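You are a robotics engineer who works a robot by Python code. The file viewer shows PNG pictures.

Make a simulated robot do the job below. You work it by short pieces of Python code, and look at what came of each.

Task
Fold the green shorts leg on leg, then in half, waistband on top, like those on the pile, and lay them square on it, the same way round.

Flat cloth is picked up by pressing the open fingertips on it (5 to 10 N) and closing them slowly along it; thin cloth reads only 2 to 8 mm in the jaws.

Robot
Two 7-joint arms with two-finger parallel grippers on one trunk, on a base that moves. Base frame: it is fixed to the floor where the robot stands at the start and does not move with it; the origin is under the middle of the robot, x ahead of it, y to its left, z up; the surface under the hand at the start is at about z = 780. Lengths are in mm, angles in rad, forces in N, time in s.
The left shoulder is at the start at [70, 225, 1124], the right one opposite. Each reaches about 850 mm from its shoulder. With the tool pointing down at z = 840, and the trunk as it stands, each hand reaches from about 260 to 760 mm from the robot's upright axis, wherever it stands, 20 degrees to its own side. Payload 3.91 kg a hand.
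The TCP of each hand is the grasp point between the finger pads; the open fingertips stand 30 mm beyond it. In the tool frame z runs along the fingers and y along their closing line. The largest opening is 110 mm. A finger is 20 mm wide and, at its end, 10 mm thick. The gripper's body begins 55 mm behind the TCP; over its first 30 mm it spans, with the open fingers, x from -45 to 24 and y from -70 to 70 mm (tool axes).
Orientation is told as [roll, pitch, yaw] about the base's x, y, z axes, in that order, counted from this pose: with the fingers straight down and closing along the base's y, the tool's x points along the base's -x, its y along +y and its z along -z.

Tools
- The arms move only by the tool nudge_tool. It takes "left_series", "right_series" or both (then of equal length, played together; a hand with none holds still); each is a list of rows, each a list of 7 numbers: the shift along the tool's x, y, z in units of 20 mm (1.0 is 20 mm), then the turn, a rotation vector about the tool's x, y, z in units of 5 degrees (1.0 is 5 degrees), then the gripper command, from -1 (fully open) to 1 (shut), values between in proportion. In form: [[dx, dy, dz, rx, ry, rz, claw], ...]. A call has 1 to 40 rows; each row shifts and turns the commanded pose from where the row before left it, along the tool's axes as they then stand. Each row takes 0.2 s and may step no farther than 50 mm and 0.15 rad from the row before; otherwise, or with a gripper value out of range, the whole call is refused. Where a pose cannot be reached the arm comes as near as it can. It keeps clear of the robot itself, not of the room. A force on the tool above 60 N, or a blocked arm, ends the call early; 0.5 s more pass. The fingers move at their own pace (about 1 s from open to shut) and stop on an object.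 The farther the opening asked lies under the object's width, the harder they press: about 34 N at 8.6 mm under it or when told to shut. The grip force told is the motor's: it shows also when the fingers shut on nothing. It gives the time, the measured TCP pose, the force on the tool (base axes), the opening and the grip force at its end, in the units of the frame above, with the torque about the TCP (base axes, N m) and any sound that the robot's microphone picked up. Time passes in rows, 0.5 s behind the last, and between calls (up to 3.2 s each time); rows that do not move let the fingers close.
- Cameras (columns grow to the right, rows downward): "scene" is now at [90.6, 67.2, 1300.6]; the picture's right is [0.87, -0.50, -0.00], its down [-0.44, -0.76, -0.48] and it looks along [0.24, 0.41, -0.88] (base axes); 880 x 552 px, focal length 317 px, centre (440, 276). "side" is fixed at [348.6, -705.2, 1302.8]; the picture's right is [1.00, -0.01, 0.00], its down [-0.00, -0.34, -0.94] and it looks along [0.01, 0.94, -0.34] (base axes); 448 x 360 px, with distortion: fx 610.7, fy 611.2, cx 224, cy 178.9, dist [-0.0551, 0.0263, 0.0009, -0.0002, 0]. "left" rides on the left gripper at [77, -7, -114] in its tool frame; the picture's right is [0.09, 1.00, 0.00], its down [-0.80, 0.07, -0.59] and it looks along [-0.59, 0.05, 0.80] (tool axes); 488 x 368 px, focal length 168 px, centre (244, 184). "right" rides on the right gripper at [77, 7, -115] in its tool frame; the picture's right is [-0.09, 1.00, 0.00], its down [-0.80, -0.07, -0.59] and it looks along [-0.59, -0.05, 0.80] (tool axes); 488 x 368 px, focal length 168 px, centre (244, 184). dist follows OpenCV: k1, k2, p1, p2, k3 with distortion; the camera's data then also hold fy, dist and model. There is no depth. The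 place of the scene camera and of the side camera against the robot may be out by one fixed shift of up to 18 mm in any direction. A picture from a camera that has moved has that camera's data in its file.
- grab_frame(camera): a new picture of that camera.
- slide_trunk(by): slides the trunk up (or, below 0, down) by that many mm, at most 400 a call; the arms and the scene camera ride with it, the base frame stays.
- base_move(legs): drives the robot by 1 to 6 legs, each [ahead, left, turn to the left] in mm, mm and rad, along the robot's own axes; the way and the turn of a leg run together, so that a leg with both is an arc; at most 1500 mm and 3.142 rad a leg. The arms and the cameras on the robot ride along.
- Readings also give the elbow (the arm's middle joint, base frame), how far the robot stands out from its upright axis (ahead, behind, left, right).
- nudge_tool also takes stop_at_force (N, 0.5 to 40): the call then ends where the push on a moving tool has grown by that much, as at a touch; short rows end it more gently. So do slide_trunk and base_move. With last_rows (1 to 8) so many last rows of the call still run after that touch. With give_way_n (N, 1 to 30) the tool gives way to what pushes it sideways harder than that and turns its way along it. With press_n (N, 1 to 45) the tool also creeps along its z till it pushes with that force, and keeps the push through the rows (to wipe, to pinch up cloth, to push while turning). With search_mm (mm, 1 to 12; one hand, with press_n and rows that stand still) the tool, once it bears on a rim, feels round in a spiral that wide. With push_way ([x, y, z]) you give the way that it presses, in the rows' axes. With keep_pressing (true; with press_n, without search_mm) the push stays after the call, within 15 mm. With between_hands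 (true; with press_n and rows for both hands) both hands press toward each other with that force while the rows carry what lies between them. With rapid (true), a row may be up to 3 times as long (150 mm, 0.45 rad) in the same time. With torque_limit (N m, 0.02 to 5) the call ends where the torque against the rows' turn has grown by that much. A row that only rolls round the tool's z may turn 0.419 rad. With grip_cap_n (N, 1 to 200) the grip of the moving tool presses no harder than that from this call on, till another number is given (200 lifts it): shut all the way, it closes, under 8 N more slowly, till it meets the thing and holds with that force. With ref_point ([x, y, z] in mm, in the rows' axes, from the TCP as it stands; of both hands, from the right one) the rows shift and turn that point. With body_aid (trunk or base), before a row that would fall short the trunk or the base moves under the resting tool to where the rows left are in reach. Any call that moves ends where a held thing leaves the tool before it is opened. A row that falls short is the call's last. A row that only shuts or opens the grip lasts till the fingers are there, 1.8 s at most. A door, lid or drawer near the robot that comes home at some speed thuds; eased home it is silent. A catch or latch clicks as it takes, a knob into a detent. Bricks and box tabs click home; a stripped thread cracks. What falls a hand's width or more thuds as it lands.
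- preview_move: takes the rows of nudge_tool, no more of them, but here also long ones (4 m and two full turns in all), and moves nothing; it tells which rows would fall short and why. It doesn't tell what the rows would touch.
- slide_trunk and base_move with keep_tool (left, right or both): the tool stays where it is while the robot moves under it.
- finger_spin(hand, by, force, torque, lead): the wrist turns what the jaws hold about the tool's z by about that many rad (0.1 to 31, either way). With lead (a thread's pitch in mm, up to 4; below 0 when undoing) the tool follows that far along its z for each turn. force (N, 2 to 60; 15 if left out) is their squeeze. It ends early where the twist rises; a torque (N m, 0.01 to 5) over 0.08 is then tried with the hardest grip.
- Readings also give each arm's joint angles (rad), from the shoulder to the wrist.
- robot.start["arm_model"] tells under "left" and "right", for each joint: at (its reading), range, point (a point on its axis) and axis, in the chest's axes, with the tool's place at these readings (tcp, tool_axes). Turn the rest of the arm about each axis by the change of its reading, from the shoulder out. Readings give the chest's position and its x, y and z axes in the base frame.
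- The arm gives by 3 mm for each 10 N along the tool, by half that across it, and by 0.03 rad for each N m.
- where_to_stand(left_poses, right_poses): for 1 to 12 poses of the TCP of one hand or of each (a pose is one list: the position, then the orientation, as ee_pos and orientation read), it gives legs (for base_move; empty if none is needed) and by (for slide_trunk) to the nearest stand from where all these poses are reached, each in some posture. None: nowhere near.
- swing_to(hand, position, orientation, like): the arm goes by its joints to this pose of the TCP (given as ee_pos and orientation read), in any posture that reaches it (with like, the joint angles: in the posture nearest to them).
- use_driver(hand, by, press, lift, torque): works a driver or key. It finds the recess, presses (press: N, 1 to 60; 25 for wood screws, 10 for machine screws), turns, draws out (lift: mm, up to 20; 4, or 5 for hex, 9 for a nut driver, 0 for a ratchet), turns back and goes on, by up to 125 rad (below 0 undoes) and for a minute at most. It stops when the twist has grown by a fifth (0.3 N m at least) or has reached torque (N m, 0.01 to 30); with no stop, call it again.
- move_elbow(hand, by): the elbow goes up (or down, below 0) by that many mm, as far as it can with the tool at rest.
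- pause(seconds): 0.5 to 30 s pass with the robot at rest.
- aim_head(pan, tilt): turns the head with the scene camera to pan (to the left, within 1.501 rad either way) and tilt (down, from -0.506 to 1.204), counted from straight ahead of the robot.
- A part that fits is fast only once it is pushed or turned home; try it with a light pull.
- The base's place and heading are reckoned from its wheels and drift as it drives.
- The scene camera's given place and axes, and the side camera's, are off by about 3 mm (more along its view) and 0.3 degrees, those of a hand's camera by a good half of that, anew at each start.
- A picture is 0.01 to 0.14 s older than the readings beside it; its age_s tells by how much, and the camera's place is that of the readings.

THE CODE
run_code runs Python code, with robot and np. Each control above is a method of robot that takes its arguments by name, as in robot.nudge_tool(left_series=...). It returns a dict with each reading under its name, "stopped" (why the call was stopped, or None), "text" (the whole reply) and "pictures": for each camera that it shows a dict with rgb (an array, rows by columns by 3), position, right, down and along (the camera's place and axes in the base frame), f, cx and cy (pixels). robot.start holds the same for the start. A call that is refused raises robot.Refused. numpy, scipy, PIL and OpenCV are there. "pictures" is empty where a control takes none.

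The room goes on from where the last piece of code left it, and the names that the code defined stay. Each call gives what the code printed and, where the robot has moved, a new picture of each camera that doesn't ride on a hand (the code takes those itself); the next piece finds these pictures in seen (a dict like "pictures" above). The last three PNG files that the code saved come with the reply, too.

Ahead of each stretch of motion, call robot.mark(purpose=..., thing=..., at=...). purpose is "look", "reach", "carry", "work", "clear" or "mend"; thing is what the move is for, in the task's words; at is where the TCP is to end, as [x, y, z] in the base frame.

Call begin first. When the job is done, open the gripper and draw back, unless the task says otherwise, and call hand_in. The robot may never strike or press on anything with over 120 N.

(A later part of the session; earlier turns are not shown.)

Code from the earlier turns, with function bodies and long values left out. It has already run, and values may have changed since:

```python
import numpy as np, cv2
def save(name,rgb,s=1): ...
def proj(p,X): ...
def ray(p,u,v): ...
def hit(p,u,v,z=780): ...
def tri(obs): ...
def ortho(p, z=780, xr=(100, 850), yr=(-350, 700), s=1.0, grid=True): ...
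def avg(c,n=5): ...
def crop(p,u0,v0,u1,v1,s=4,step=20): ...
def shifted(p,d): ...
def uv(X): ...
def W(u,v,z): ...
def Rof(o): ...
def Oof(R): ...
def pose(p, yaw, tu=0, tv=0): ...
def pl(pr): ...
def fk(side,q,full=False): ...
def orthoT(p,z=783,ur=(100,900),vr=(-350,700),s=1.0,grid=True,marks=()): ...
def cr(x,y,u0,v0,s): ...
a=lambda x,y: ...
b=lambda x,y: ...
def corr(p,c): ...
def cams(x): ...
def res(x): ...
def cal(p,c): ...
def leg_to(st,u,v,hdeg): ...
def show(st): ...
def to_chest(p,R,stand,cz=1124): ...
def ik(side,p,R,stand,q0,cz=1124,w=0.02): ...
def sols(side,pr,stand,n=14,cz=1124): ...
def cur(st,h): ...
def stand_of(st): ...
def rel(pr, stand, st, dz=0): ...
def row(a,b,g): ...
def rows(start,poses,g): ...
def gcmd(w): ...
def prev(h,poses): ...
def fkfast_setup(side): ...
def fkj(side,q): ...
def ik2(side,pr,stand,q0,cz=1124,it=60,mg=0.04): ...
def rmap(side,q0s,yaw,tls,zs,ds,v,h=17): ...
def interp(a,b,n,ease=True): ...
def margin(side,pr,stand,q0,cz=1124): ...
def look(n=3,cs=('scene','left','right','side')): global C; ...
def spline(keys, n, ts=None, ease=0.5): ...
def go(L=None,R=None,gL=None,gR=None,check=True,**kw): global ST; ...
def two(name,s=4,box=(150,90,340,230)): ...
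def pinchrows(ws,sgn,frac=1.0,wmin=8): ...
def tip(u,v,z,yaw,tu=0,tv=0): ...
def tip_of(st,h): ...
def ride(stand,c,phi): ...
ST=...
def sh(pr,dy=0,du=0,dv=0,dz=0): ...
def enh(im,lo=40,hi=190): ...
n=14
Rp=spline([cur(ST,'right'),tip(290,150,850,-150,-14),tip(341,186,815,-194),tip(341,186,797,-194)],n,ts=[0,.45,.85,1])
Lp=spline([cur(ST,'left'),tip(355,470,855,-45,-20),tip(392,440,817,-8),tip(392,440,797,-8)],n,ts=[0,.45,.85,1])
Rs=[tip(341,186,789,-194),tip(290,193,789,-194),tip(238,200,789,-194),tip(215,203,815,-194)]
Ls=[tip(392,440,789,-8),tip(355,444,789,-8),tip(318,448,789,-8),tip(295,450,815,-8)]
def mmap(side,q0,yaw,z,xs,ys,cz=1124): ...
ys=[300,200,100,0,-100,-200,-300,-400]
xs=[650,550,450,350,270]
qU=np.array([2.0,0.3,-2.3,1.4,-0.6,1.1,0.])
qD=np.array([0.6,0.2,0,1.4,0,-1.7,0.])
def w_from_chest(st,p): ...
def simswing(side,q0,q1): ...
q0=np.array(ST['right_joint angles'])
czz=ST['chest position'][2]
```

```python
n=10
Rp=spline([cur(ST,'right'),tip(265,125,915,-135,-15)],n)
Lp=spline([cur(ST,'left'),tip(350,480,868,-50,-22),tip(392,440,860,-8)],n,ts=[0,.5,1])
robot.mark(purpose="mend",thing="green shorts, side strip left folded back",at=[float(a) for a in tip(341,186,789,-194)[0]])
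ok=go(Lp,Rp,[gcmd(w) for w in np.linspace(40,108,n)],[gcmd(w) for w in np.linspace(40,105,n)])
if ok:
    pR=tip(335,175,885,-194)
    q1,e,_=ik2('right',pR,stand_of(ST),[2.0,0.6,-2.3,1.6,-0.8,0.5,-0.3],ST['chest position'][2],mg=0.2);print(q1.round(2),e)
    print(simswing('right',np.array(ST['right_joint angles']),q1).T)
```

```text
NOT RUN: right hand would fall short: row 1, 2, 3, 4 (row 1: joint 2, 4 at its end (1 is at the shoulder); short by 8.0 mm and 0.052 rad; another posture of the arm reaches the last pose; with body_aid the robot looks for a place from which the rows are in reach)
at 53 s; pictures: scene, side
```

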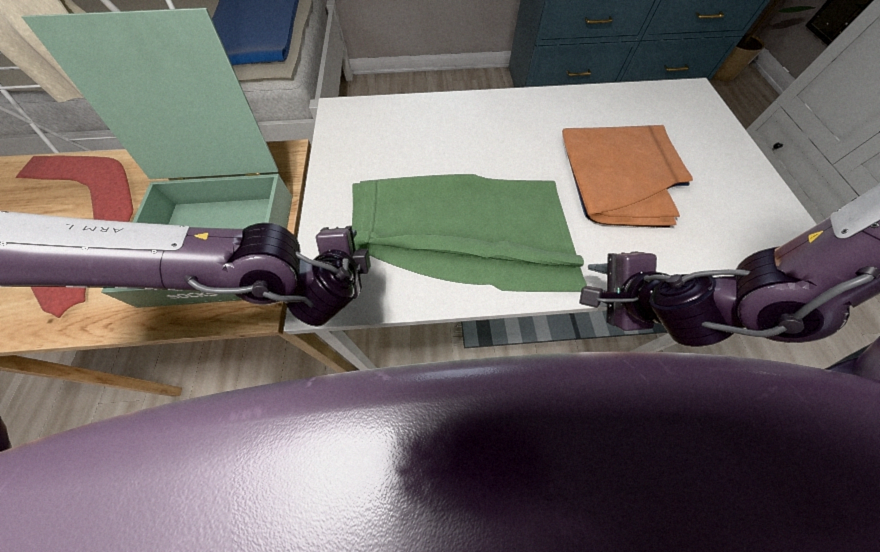

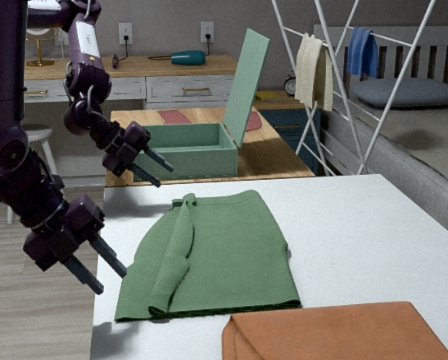

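```python
for mid,end in [((225,72,845,-100,-25),(265,110,915,-135,-8)),((235,60,845,-100,-25),(290,100,900,-135,-10)),((240,73,840,-100,-28),(300,130,880,-150,-10)),((240,73,840,-100,-28),(280,60,900,-150,-10))]:
    Rp=spline([cur(ST,'right'),tip(*mid),tip(*end)],10,ts=[0,.3,1])
    print(mid,end,prev('right',Rp)[:200]); print('   +',prev('right',Rp+[tip(341,186,830,-194),tip(341,186,789,-194)])[:140])
```

```text
(225, 72, 845, -100, -25) (265, 110, 915, -135, -8) every row is in reach
   + right hand would fall short: row 11, 12 (row 11: joint 1, 2 at its end (1 is at the shoulder); short by 13.0 mm and 0.087 rad; another postu
(235, 60, 845, -100, -25) (290, 100, 900, -135, -10) every row is in reach
   + right hand would fall short: row 11, 12 (row 11: joint 1, 2 at its end (1 is at the shoulder); short by 13.0 mm and 0.105 rad; another postu
(240, 73, 840, -100, -28) (300, 130, 880, -150, -10) every row is in reach
   + right hand would fall short: row 11, 12 (row 11: joint 1, 2 at its end (1 is at the shoulder); short by 12.0 mm and 0.105 rad; another postu
(240, 73, 840, -100, -28) (280, 60, 900, -150, -10) every row is in reach
   + right hand would fall short: row 11, 12 (row 11: joint 1, 2 at its end (1 is at the shoulder); short by 13.0 mm and 0.052 rad; another postu
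at 53 s; pictures: scene, side
```

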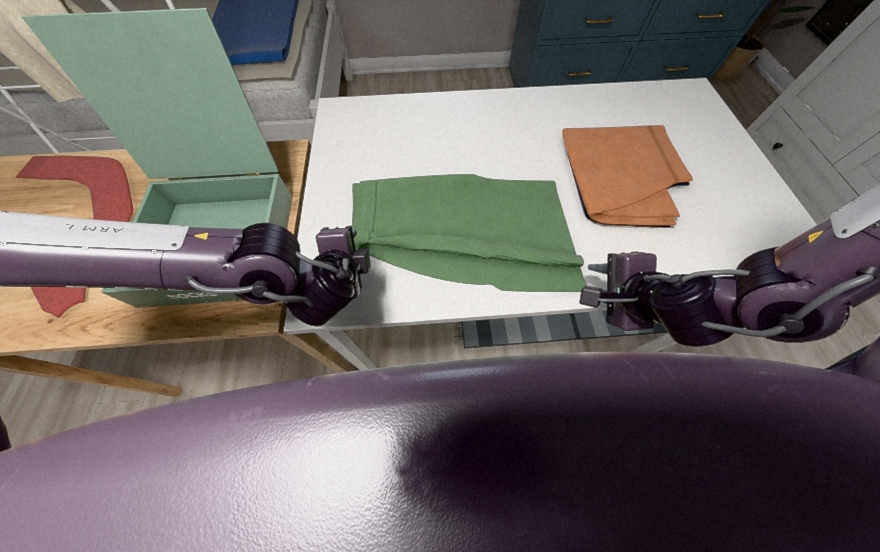

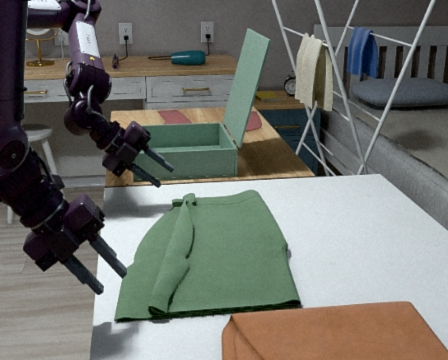

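```python
n=10
Rp=spline([cur(ST,'right'),tip(225,72,847,-100,-25),tip(270,110,915,-135,-8)],n,ts=[0,.3,1])
Lp=spline([cur(ST,'left'),tip(350,480,868,-50,-22),tip(392,440,860,-8)],n,ts=[0,.5,1])
ok=go(Lp,Rp,[gcmd(w) for w in np.linspace(40,108,n)],[gcmd(w) for w in np.r_[34,34,34,np.linspace(44,105,n-3)]])
if ok:
    pR=tip(335,170,885,-194)
    q1,e,_=ik2('right',pR,stand_of(ST),[2.0,0.6,-2.3,1.6,-0.8,0.5,-0.3],ST['chest position'][2],mg=0.2);print(q1.round(2),e)
    print(simswing('right',np.array(ST['right_joint angles']),q1).T)
```

```text
Traceback (most recent call last):
  File "code40", line 5, in <module>
    ok=go(Lp,Rp,[gcmd(w) for w in np.linspace(40,108,n)],[gcmd(w) for w in np.r_[34,34,34,np.linspace(44,105,n-3)]])
  File "code23", line 20, in go
    ST=robot.nudge_tool(**a,**kw);show(ST)
Refused: row 3 steps farther than a row can; nothing moved
at 53 s; pictures: scene, side
```

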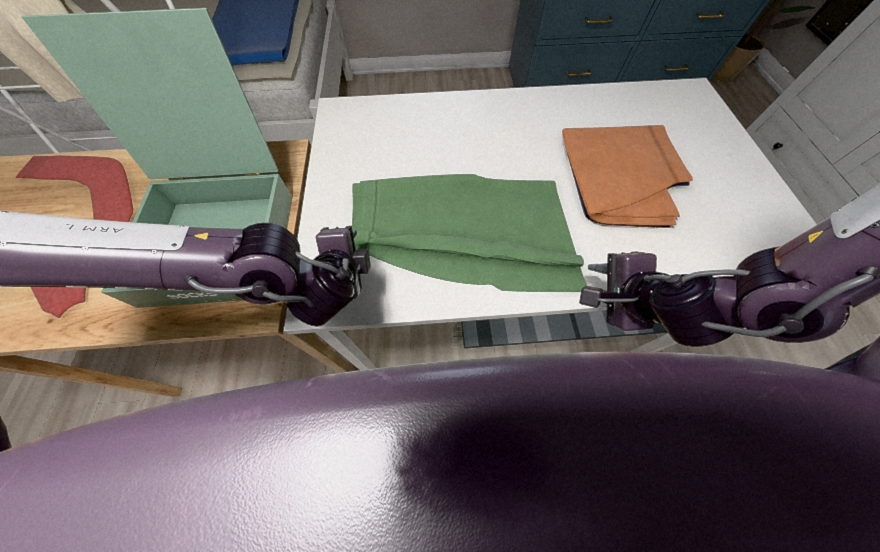

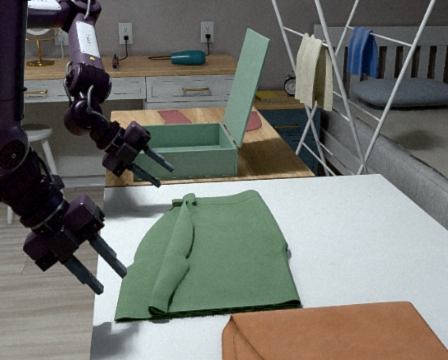

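```python
n=15
Rp=spline([cur(ST,'right'),tip(225,72,847,-100,-25),tip(270,110,915,-135,-8)],n,ts=[0,.3,1])
Lp=spline([cur(ST,'left'),tip(350,480,868,-50,-22),tip(392,440,860,-8)],n,ts=[0,.5,1])
ok=go(Lp,Rp,[gcmd(w) for w in np.linspace(38,108,n)],[gcmd(w) for w in np.r_[[34]*5,np.linspace(42,105,n-5)]])
if ok:
    pR=tip(335,170,885,-194)
    q1,e,_=ik2('right',pR,stand_of(ST),[2.0,0.6,-2.3,1.6,-0.8,0.5,-0.3],ST['chest position'][2],mg=0.2);print(q1.round(2),e)
    print(simswing('right',np.array(ST['right_joint angles']),q1).T)
```

```text
t 57.2 stopped None base [-156.3  372.7] 1.4 chest z 1197.7
left [390.4 440.6 890.4] ori [ 0.3  0.1 -0.1] F [ 3.7 -0.2 -0.4] w 108.0 g 0.2 q [1.672, 0.211, -1.888, 1.239, -1.323, 0.183, 2.445] el [ 200.6  650.2 1222. ]
right [264.4 109.5 945.8] ori [   5.8    5.5 -126.3] F [-1.   0.9  0. ] w 104.6 g 0.1 q [-0.578, 2.335, 0.372, 2.208, -0.862, 0.169, -1.223] el [  50.4  -57.7 1366. ]
[ 2.09  0.61 -2.37  1.78 -1.03  0.32 -0.22] 0.00234553065561591
[[266. 272. 263. 264. 273. 276. 275. 288. 334.]
 [108.  24.   2.  40. 118. 201. 250. 241. 169.]
 [916. 933. 916. 885. 864. 858. 854. 854. 883.]]
at 57 s; pictures: scene, side
```

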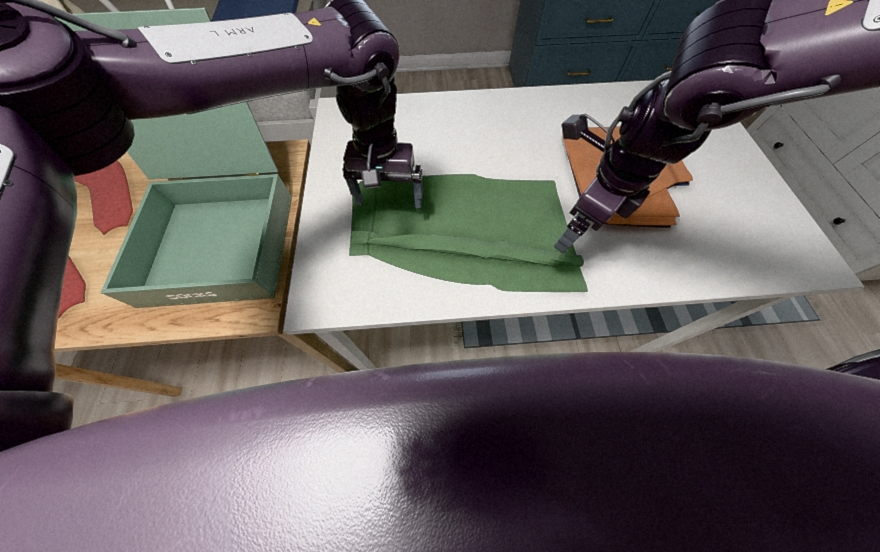

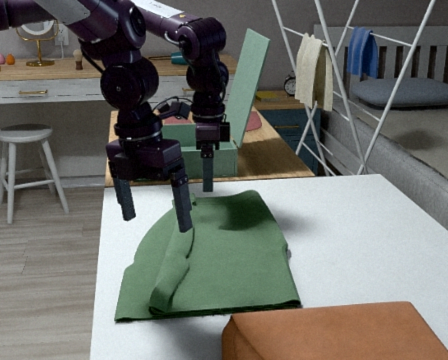

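```python
ST=robot.swing_to(hand='right',position=pl(pR)[:3],orientation=pl(pR)[3:],like=[float(a) for a in q1]);show(ST)
look()
kw=dict(z=792,ur=(170,540),vr=(20,570),s=2.2)
save('l.png',C['left']['rgb'],2);save('r.png',C['right']['rgb'],2)
save('a.png',np.hstack([orthoT(C['left'],z=792,ur=(170,540),vr=(300,570),s=2.2),orthoT(C['right'],z=792,ur=(170,540),vr=(20,330),s=2.2)]))
```

```text
t 62.8 stopped None base [-156.3  372.7] 1.4 chest z 1197.7
left [391.  440.5 890.4] ori [ 0.3  0.1 -0.1] F [1.7 1.4 0. ] w 108.0 g 0.0 q [1.674, 0.209, -1.888, 1.239, -1.323, 0.183, 2.445] el [ 200.6  650.2 1222. ]
right [335.2 169.9 915.6] ori [ 1.00e-01 -1.00e-01  1.74e+02] F [ 0.6 -0.2  0.5] w 104.6 g 0.1 q [2.07, 0.644, -2.318, 1.785, -1.072, 0.291, -0.237] el [ 142.6  -13.2 1305. ]
at 63 s; pictures: scene, side, l.png, r.png, a.png
```

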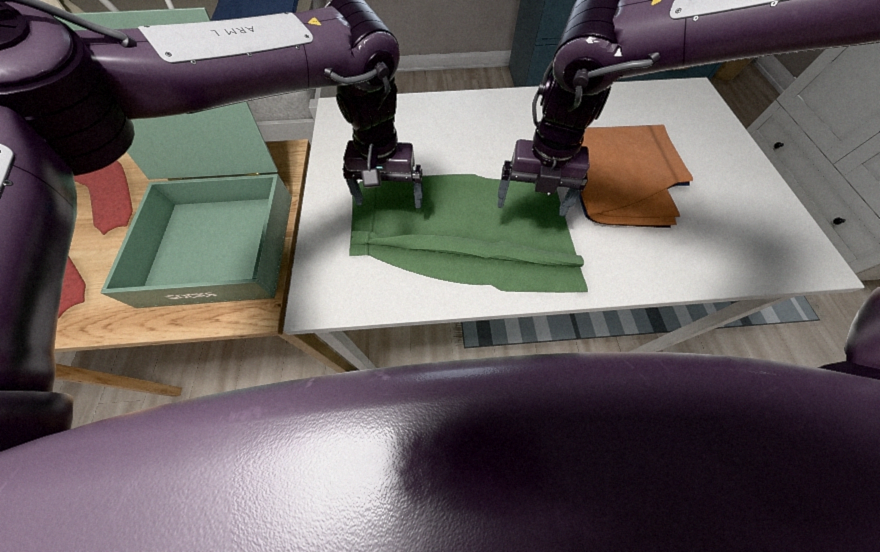

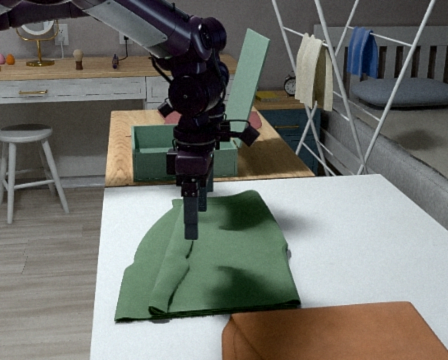

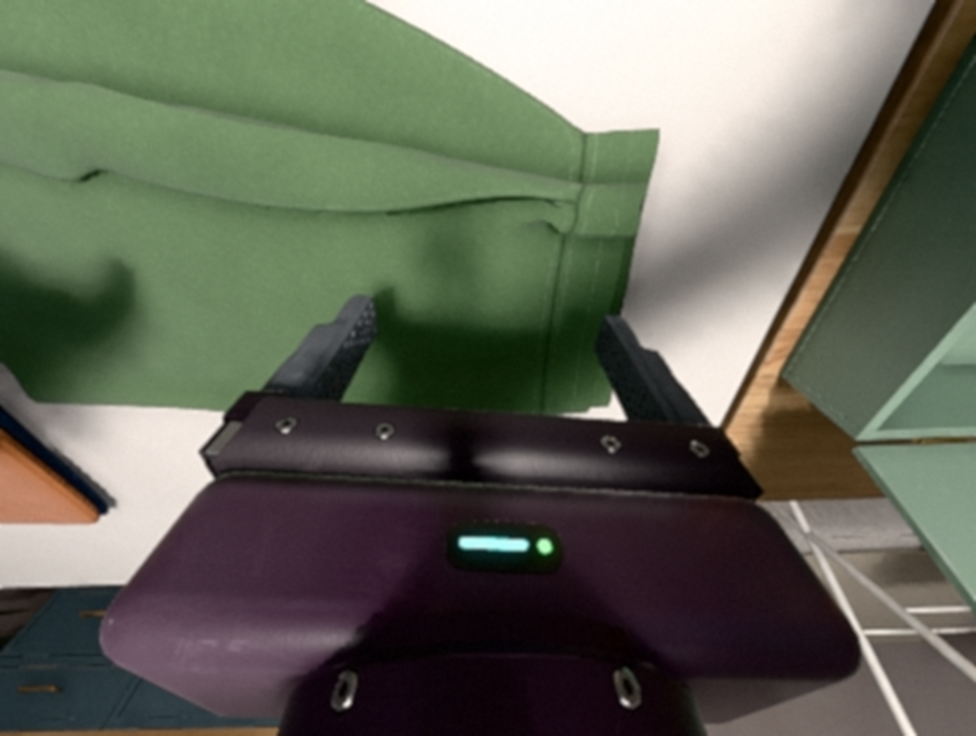

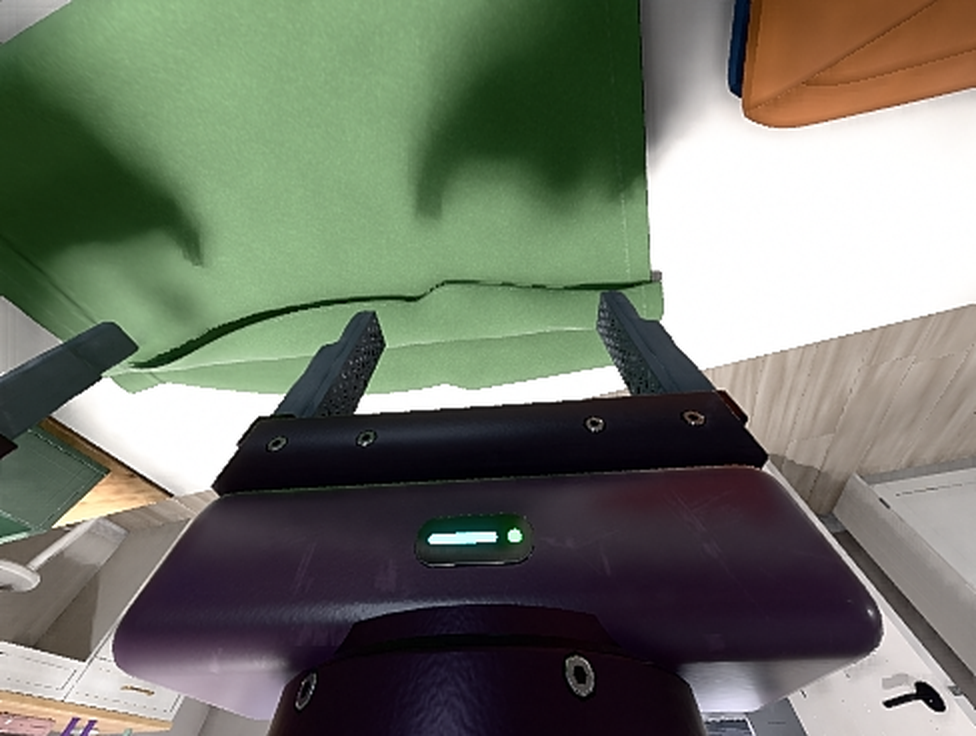

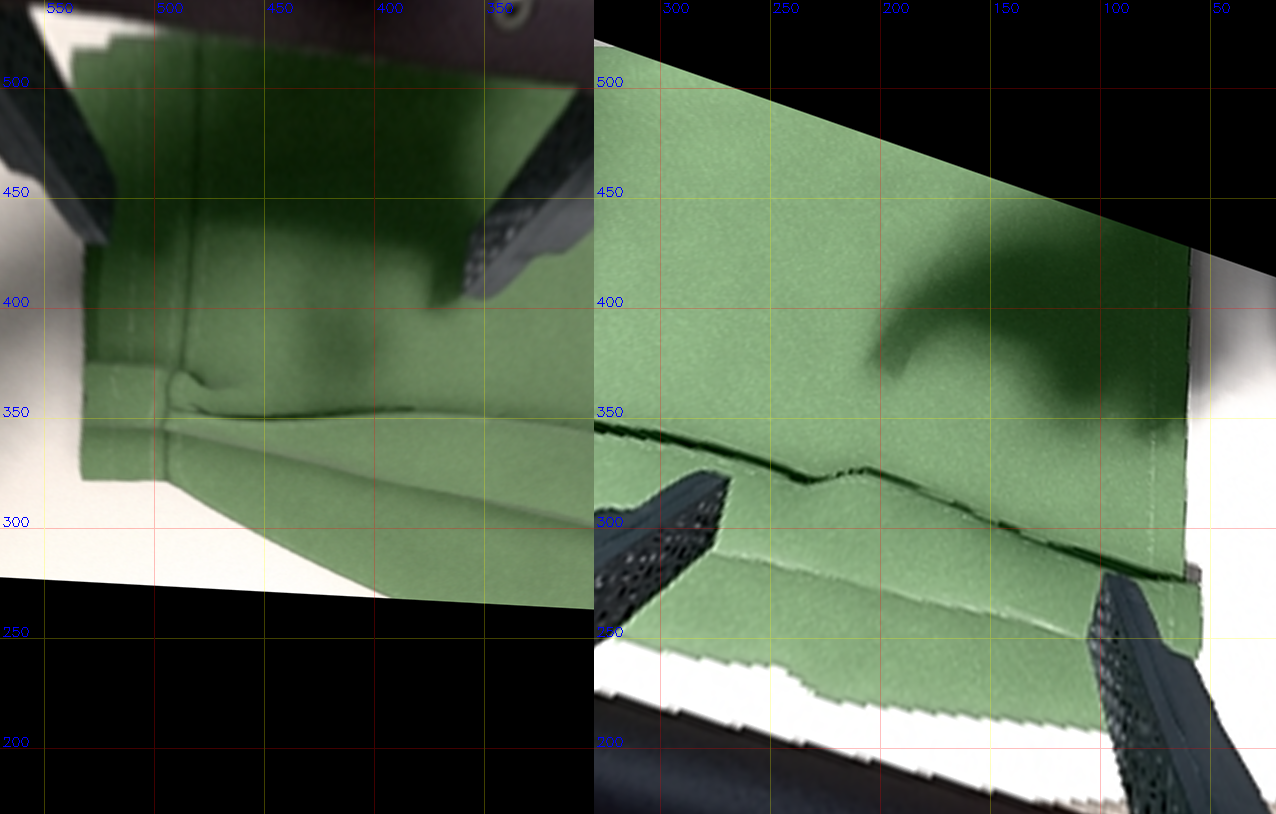

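```python
n=7
Rp=spline([cur(ST,'right'),tip(340,184,815,-194),tip(339,185,789,-194)],n,ts=[0,.55,1],ease=0.8)
Lp=spline([cur(ST,'left'),tip(394,444,810,-8),tip(393,445,789,-8)],n,ts=[0,.55,1],ease=0.8)
go(Lp,Rp,gcmd(108),gcmd(105));print(tip_of(ST,'left'),tip_of(ST,'right'))
look();two('h.png',2,(50,20,450,260))
```

```text
t 64.7 stopped None base [-156.3  372.7] 1.4 chest z 1197.1
left [392.9 444.4 819.7] ori [-0.2 -0.3  0.5] F [-0.3 -0.1 -0.2] w 108.0 g 0.1 q [1.583, 0.175, -2.009, 1.173, -1.161, 0.169, 2.45] el [ 203.3  640.7 1192. ]
right [338.9 185.2 818.6] ori [ 0.00e+00 -1.00e-01  1.74e+02] F [-0.1  0.1  1.8] w 104.6 g 0.1 q [1.747, 0.602, -2.21, 1.635, -1.025, 0.108, -0.288] el [ 1.715e+02 -1.200e+00  1.231e+03]
[393.1 444.3 789.7] [338.8 185.2 788.6]
at 65 s; pictures: scene, side, h.png
```

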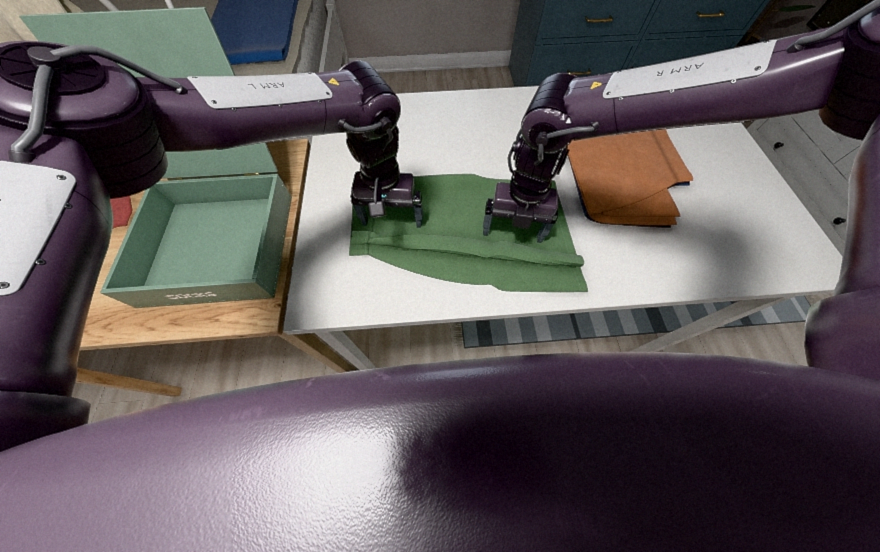

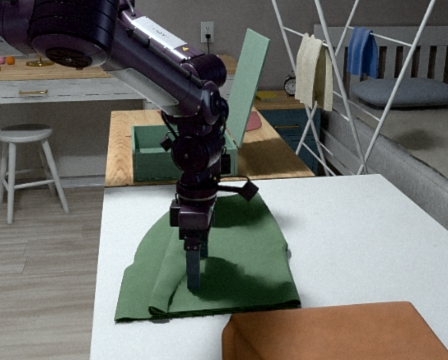

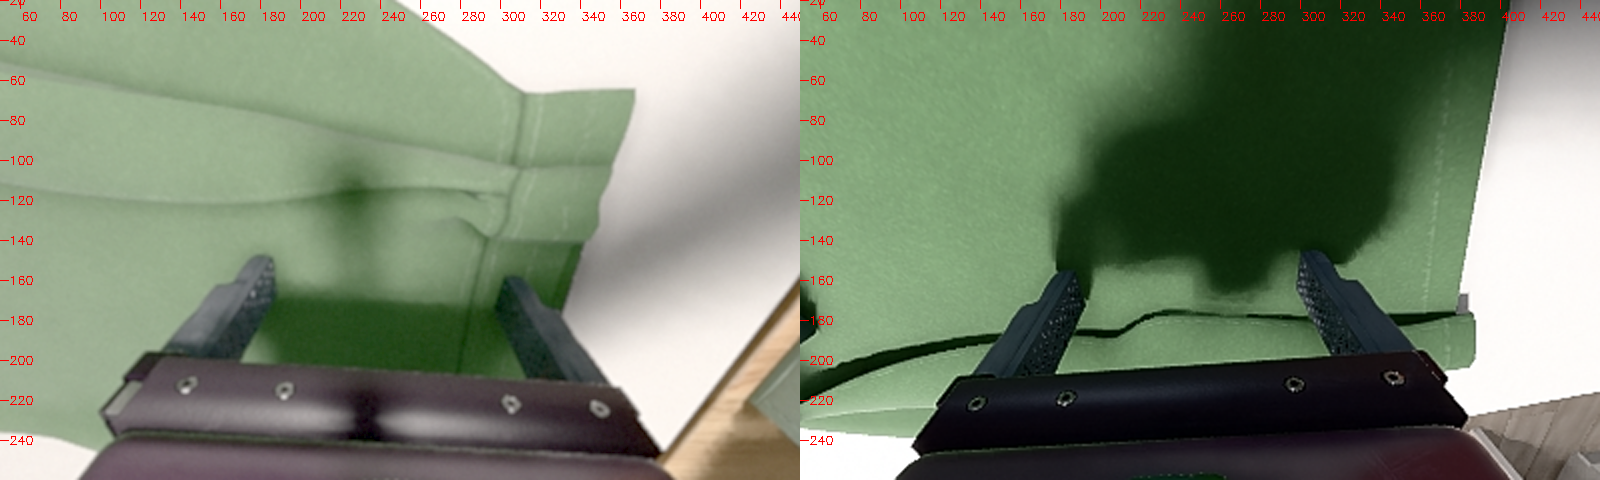

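```python
n=6
Rp=spline([cur(ST,'right'),tip(282,193,788.6,-194)],n,ease=0.3)
Lp=spline([cur(ST,'left'),tip(349,449,789,-8)],n,ease=0.3)
robot.mark(purpose="mend",thing="green shorts, sweep the side strip flat",at=[float(a) for a in tip(238,200,789,-194)[0]])
go(Lp,Rp,gcmd(108),gcmd(105));print(tip_of(ST,'left'),tip_of(ST,'right'))
look();two('h.png',2,(50,20,450,260));save('a.png',crop(C['side'],80,150,330,340,5))
```

```text
t 66.5 stopped None base [-156.3  372.7] 1.4 chest z 1197.0
left [349.1 449.6 819. ] ori [ 0.  -0.1  0. ] F [3.4 0.4 1.3] w 108.0 g 0.1 q [1.585, 0.281, -1.974, 1.403, -1.175, 0.073, 2.543] el [ 197.6  671.9 1193. ]
right [282.1 192.4 818.8] ori [  0.    0.  174.5] F [ 1.  -1.2  0.9] w 104.6 g 0.0 q [1.756, 0.689, -2.201, 1.859, -1.04, -0.007, -0.188] el [ 157.4  -22.4 1230. ]
[349.2 449.6 789. ] [282.1 192.4 788.8]
at 67 s; pictures: scene, side, h.png, a.png
```

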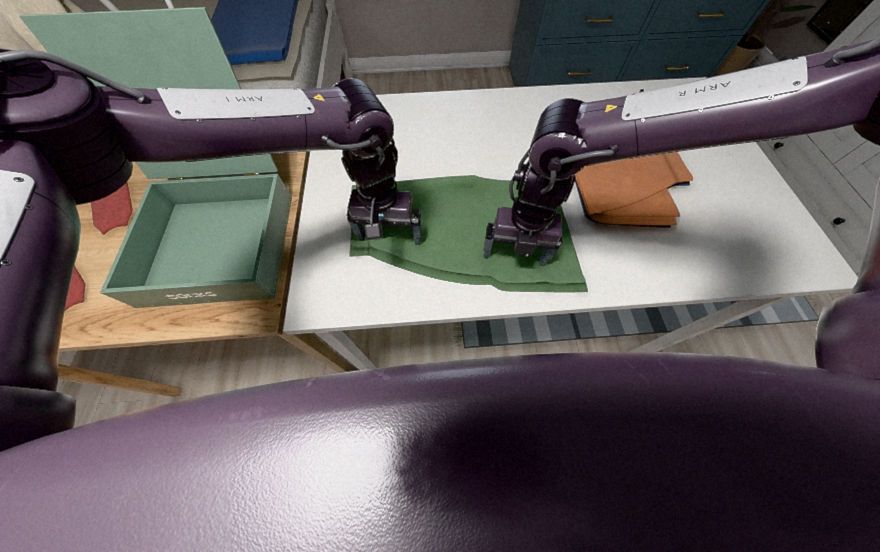

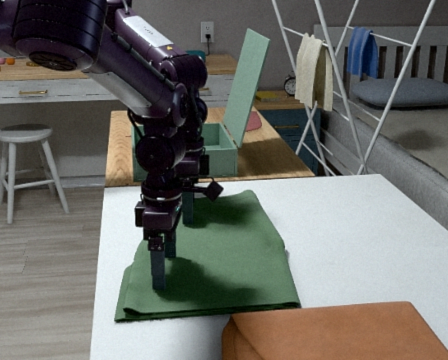

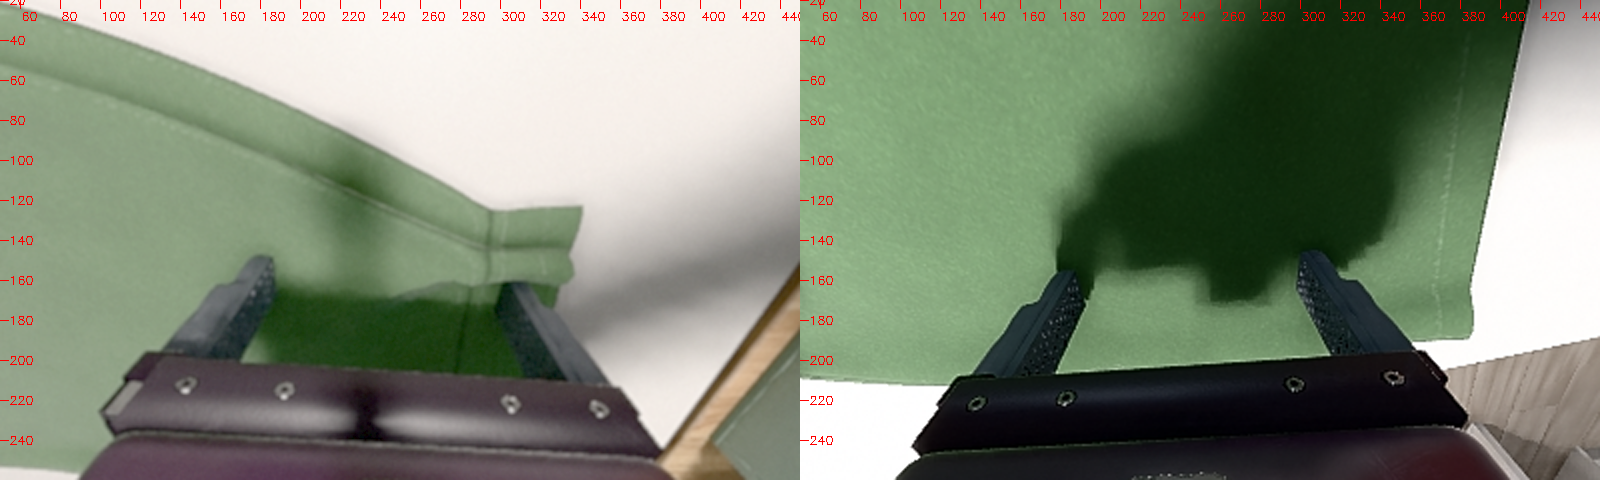

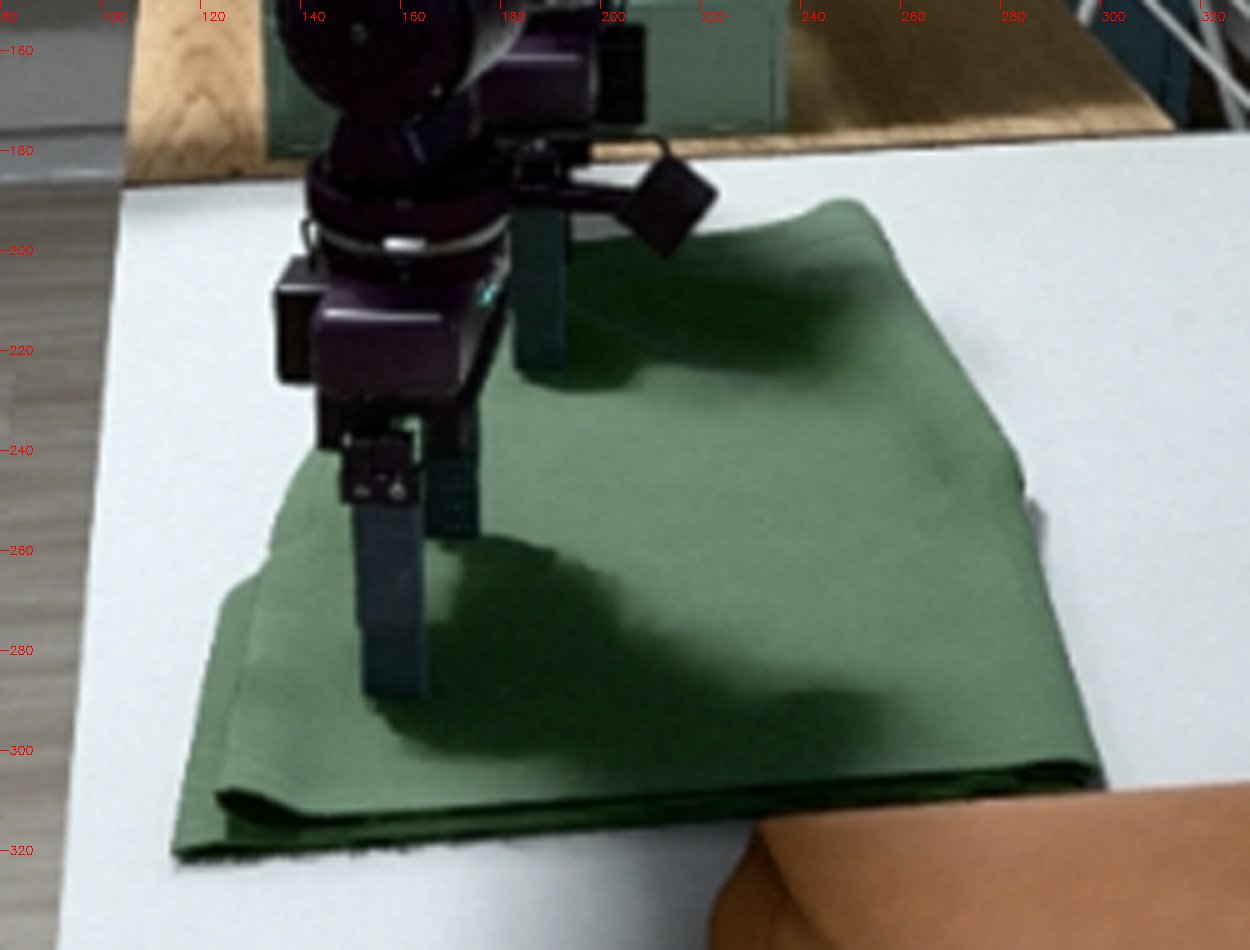

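```python
look(8)
save('a.png',enh(crop(C['left'],220,90,380,210,7),30,220));save('b.png',enh(crop(C['scene'],335,165,455,290,7),10,170))
save('c.png',enh(crop(C['right'],0,130,200,290,5),10,220))
```

```text
at 67 s; pictures: a.png, b.png, c.png
```

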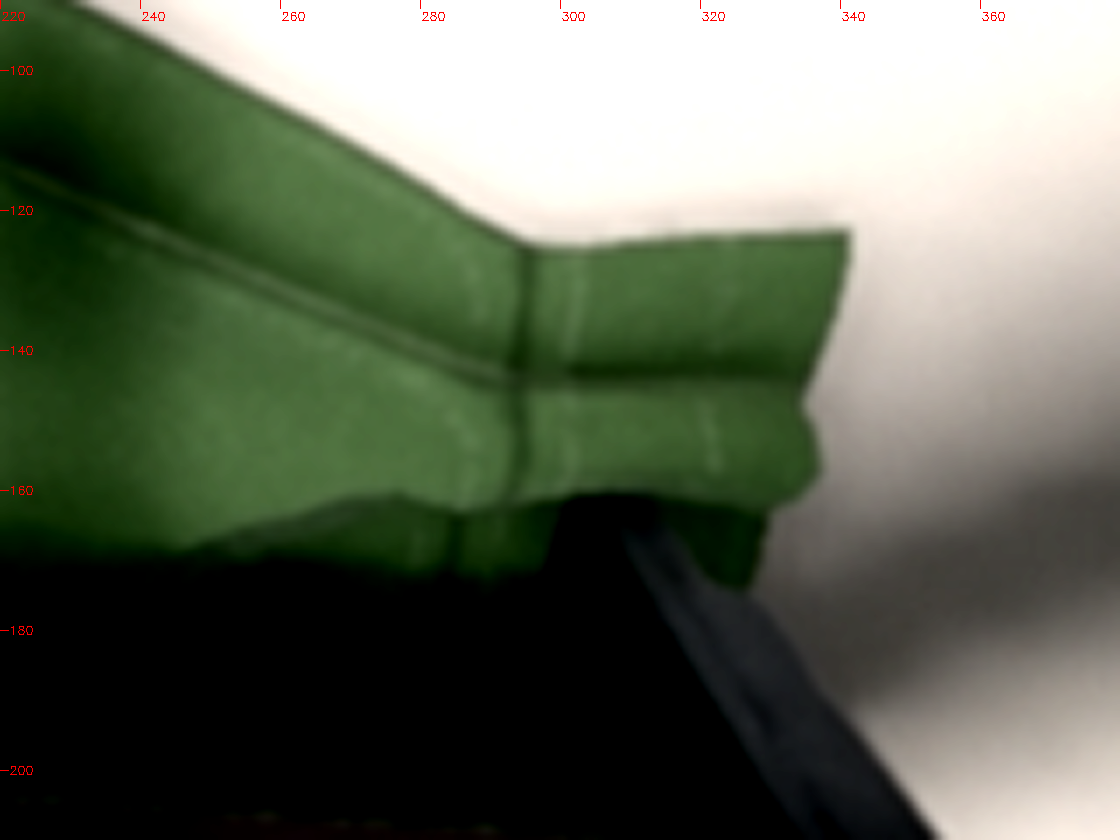

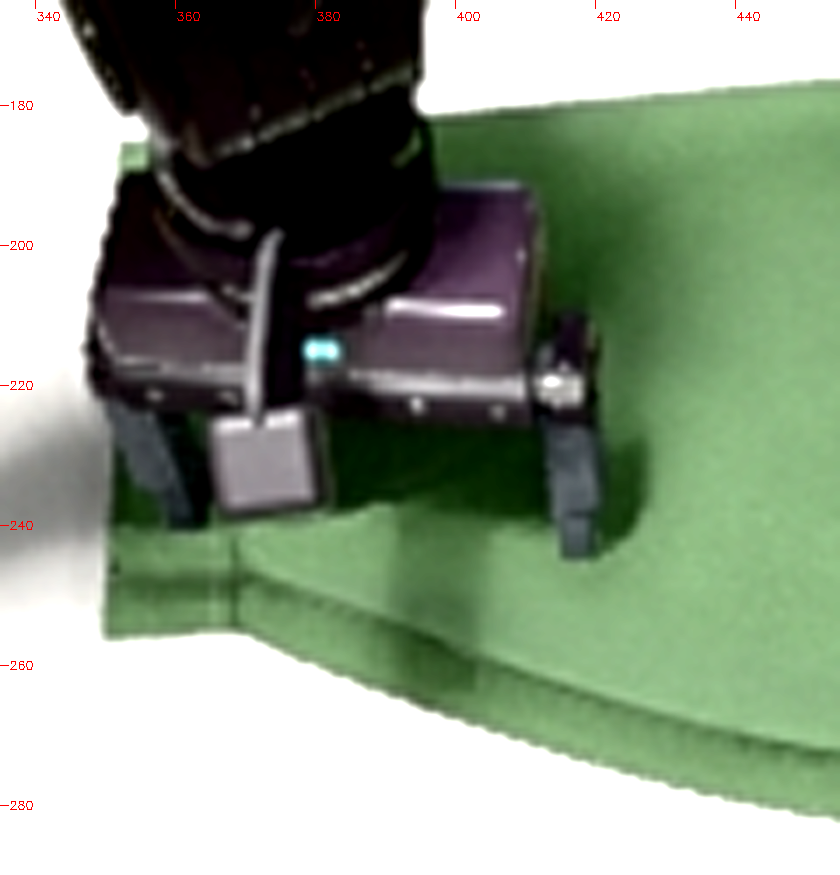

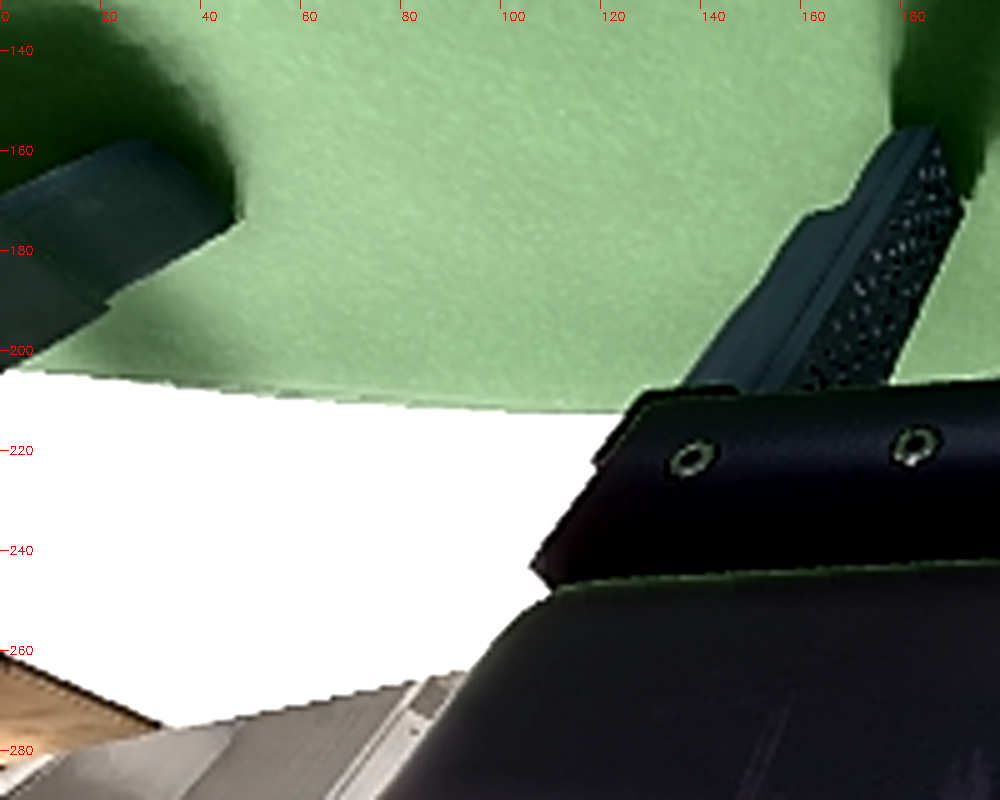

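```python
n=9
Lp=spline([cur(ST,'left'),tip(333,451,790,-8),tip(328,455,812,-7),tip(334,475,850,-4)],n,ts=[0,.4,.65,1],ease=0.3)
Rp=spline([cur(ST,'right'),tip(282,194,805,-194),tip(300,215,860,-190)],n,ts=[0,.3,1],ease=0.3)
go(Lp,Rp,[gcmd(w) for w in [108]*6+[95,80,66]],[gcmd(w) for w in [105]*4+[98,90,82,74,66]]);print(tip_of(ST,'left'),tip_of(ST,'right'))
look(6)
kw=dict(z=787,ur=(170,540),vr=(20,570),s=2.2)
save('a.png',enh(orthoT(C['scene'],**kw),30,170));save('b.png',crop(C['side'],80,150,330,340,5));save('c.png',enh(crop(C['left'],150,60,380,230,5),20,220))
```

```text
t 69.6 stopped None base [-156.3  372.7] 1.4 chest z 1197.1
left [334.  473.9 880. ] ori [0.1 0.3 4. ] F [ 2.8  2.1 -1. ] w 66.5 g 0.1 q [1.696, 0.407, -1.913, 1.581, -1.279, 0.113, 2.649] el [ 184.6  708.1 1226. ]
right [299.4 215.8 890.1] ori [ -0.3   0.2 177.5] F [-0.4 -0.7  0.7] w 66.0 g 0.0 q [1.878, 0.658, -2.103, 1.876, -1.169, 0.124, -0.187] el [ 156.6  -14.2 1263. ]
[333.9 473.9 850. ] [299.5 215.9 860.1]
at 70 s; pictures: scene, side, a.png, b.png, c.png
```

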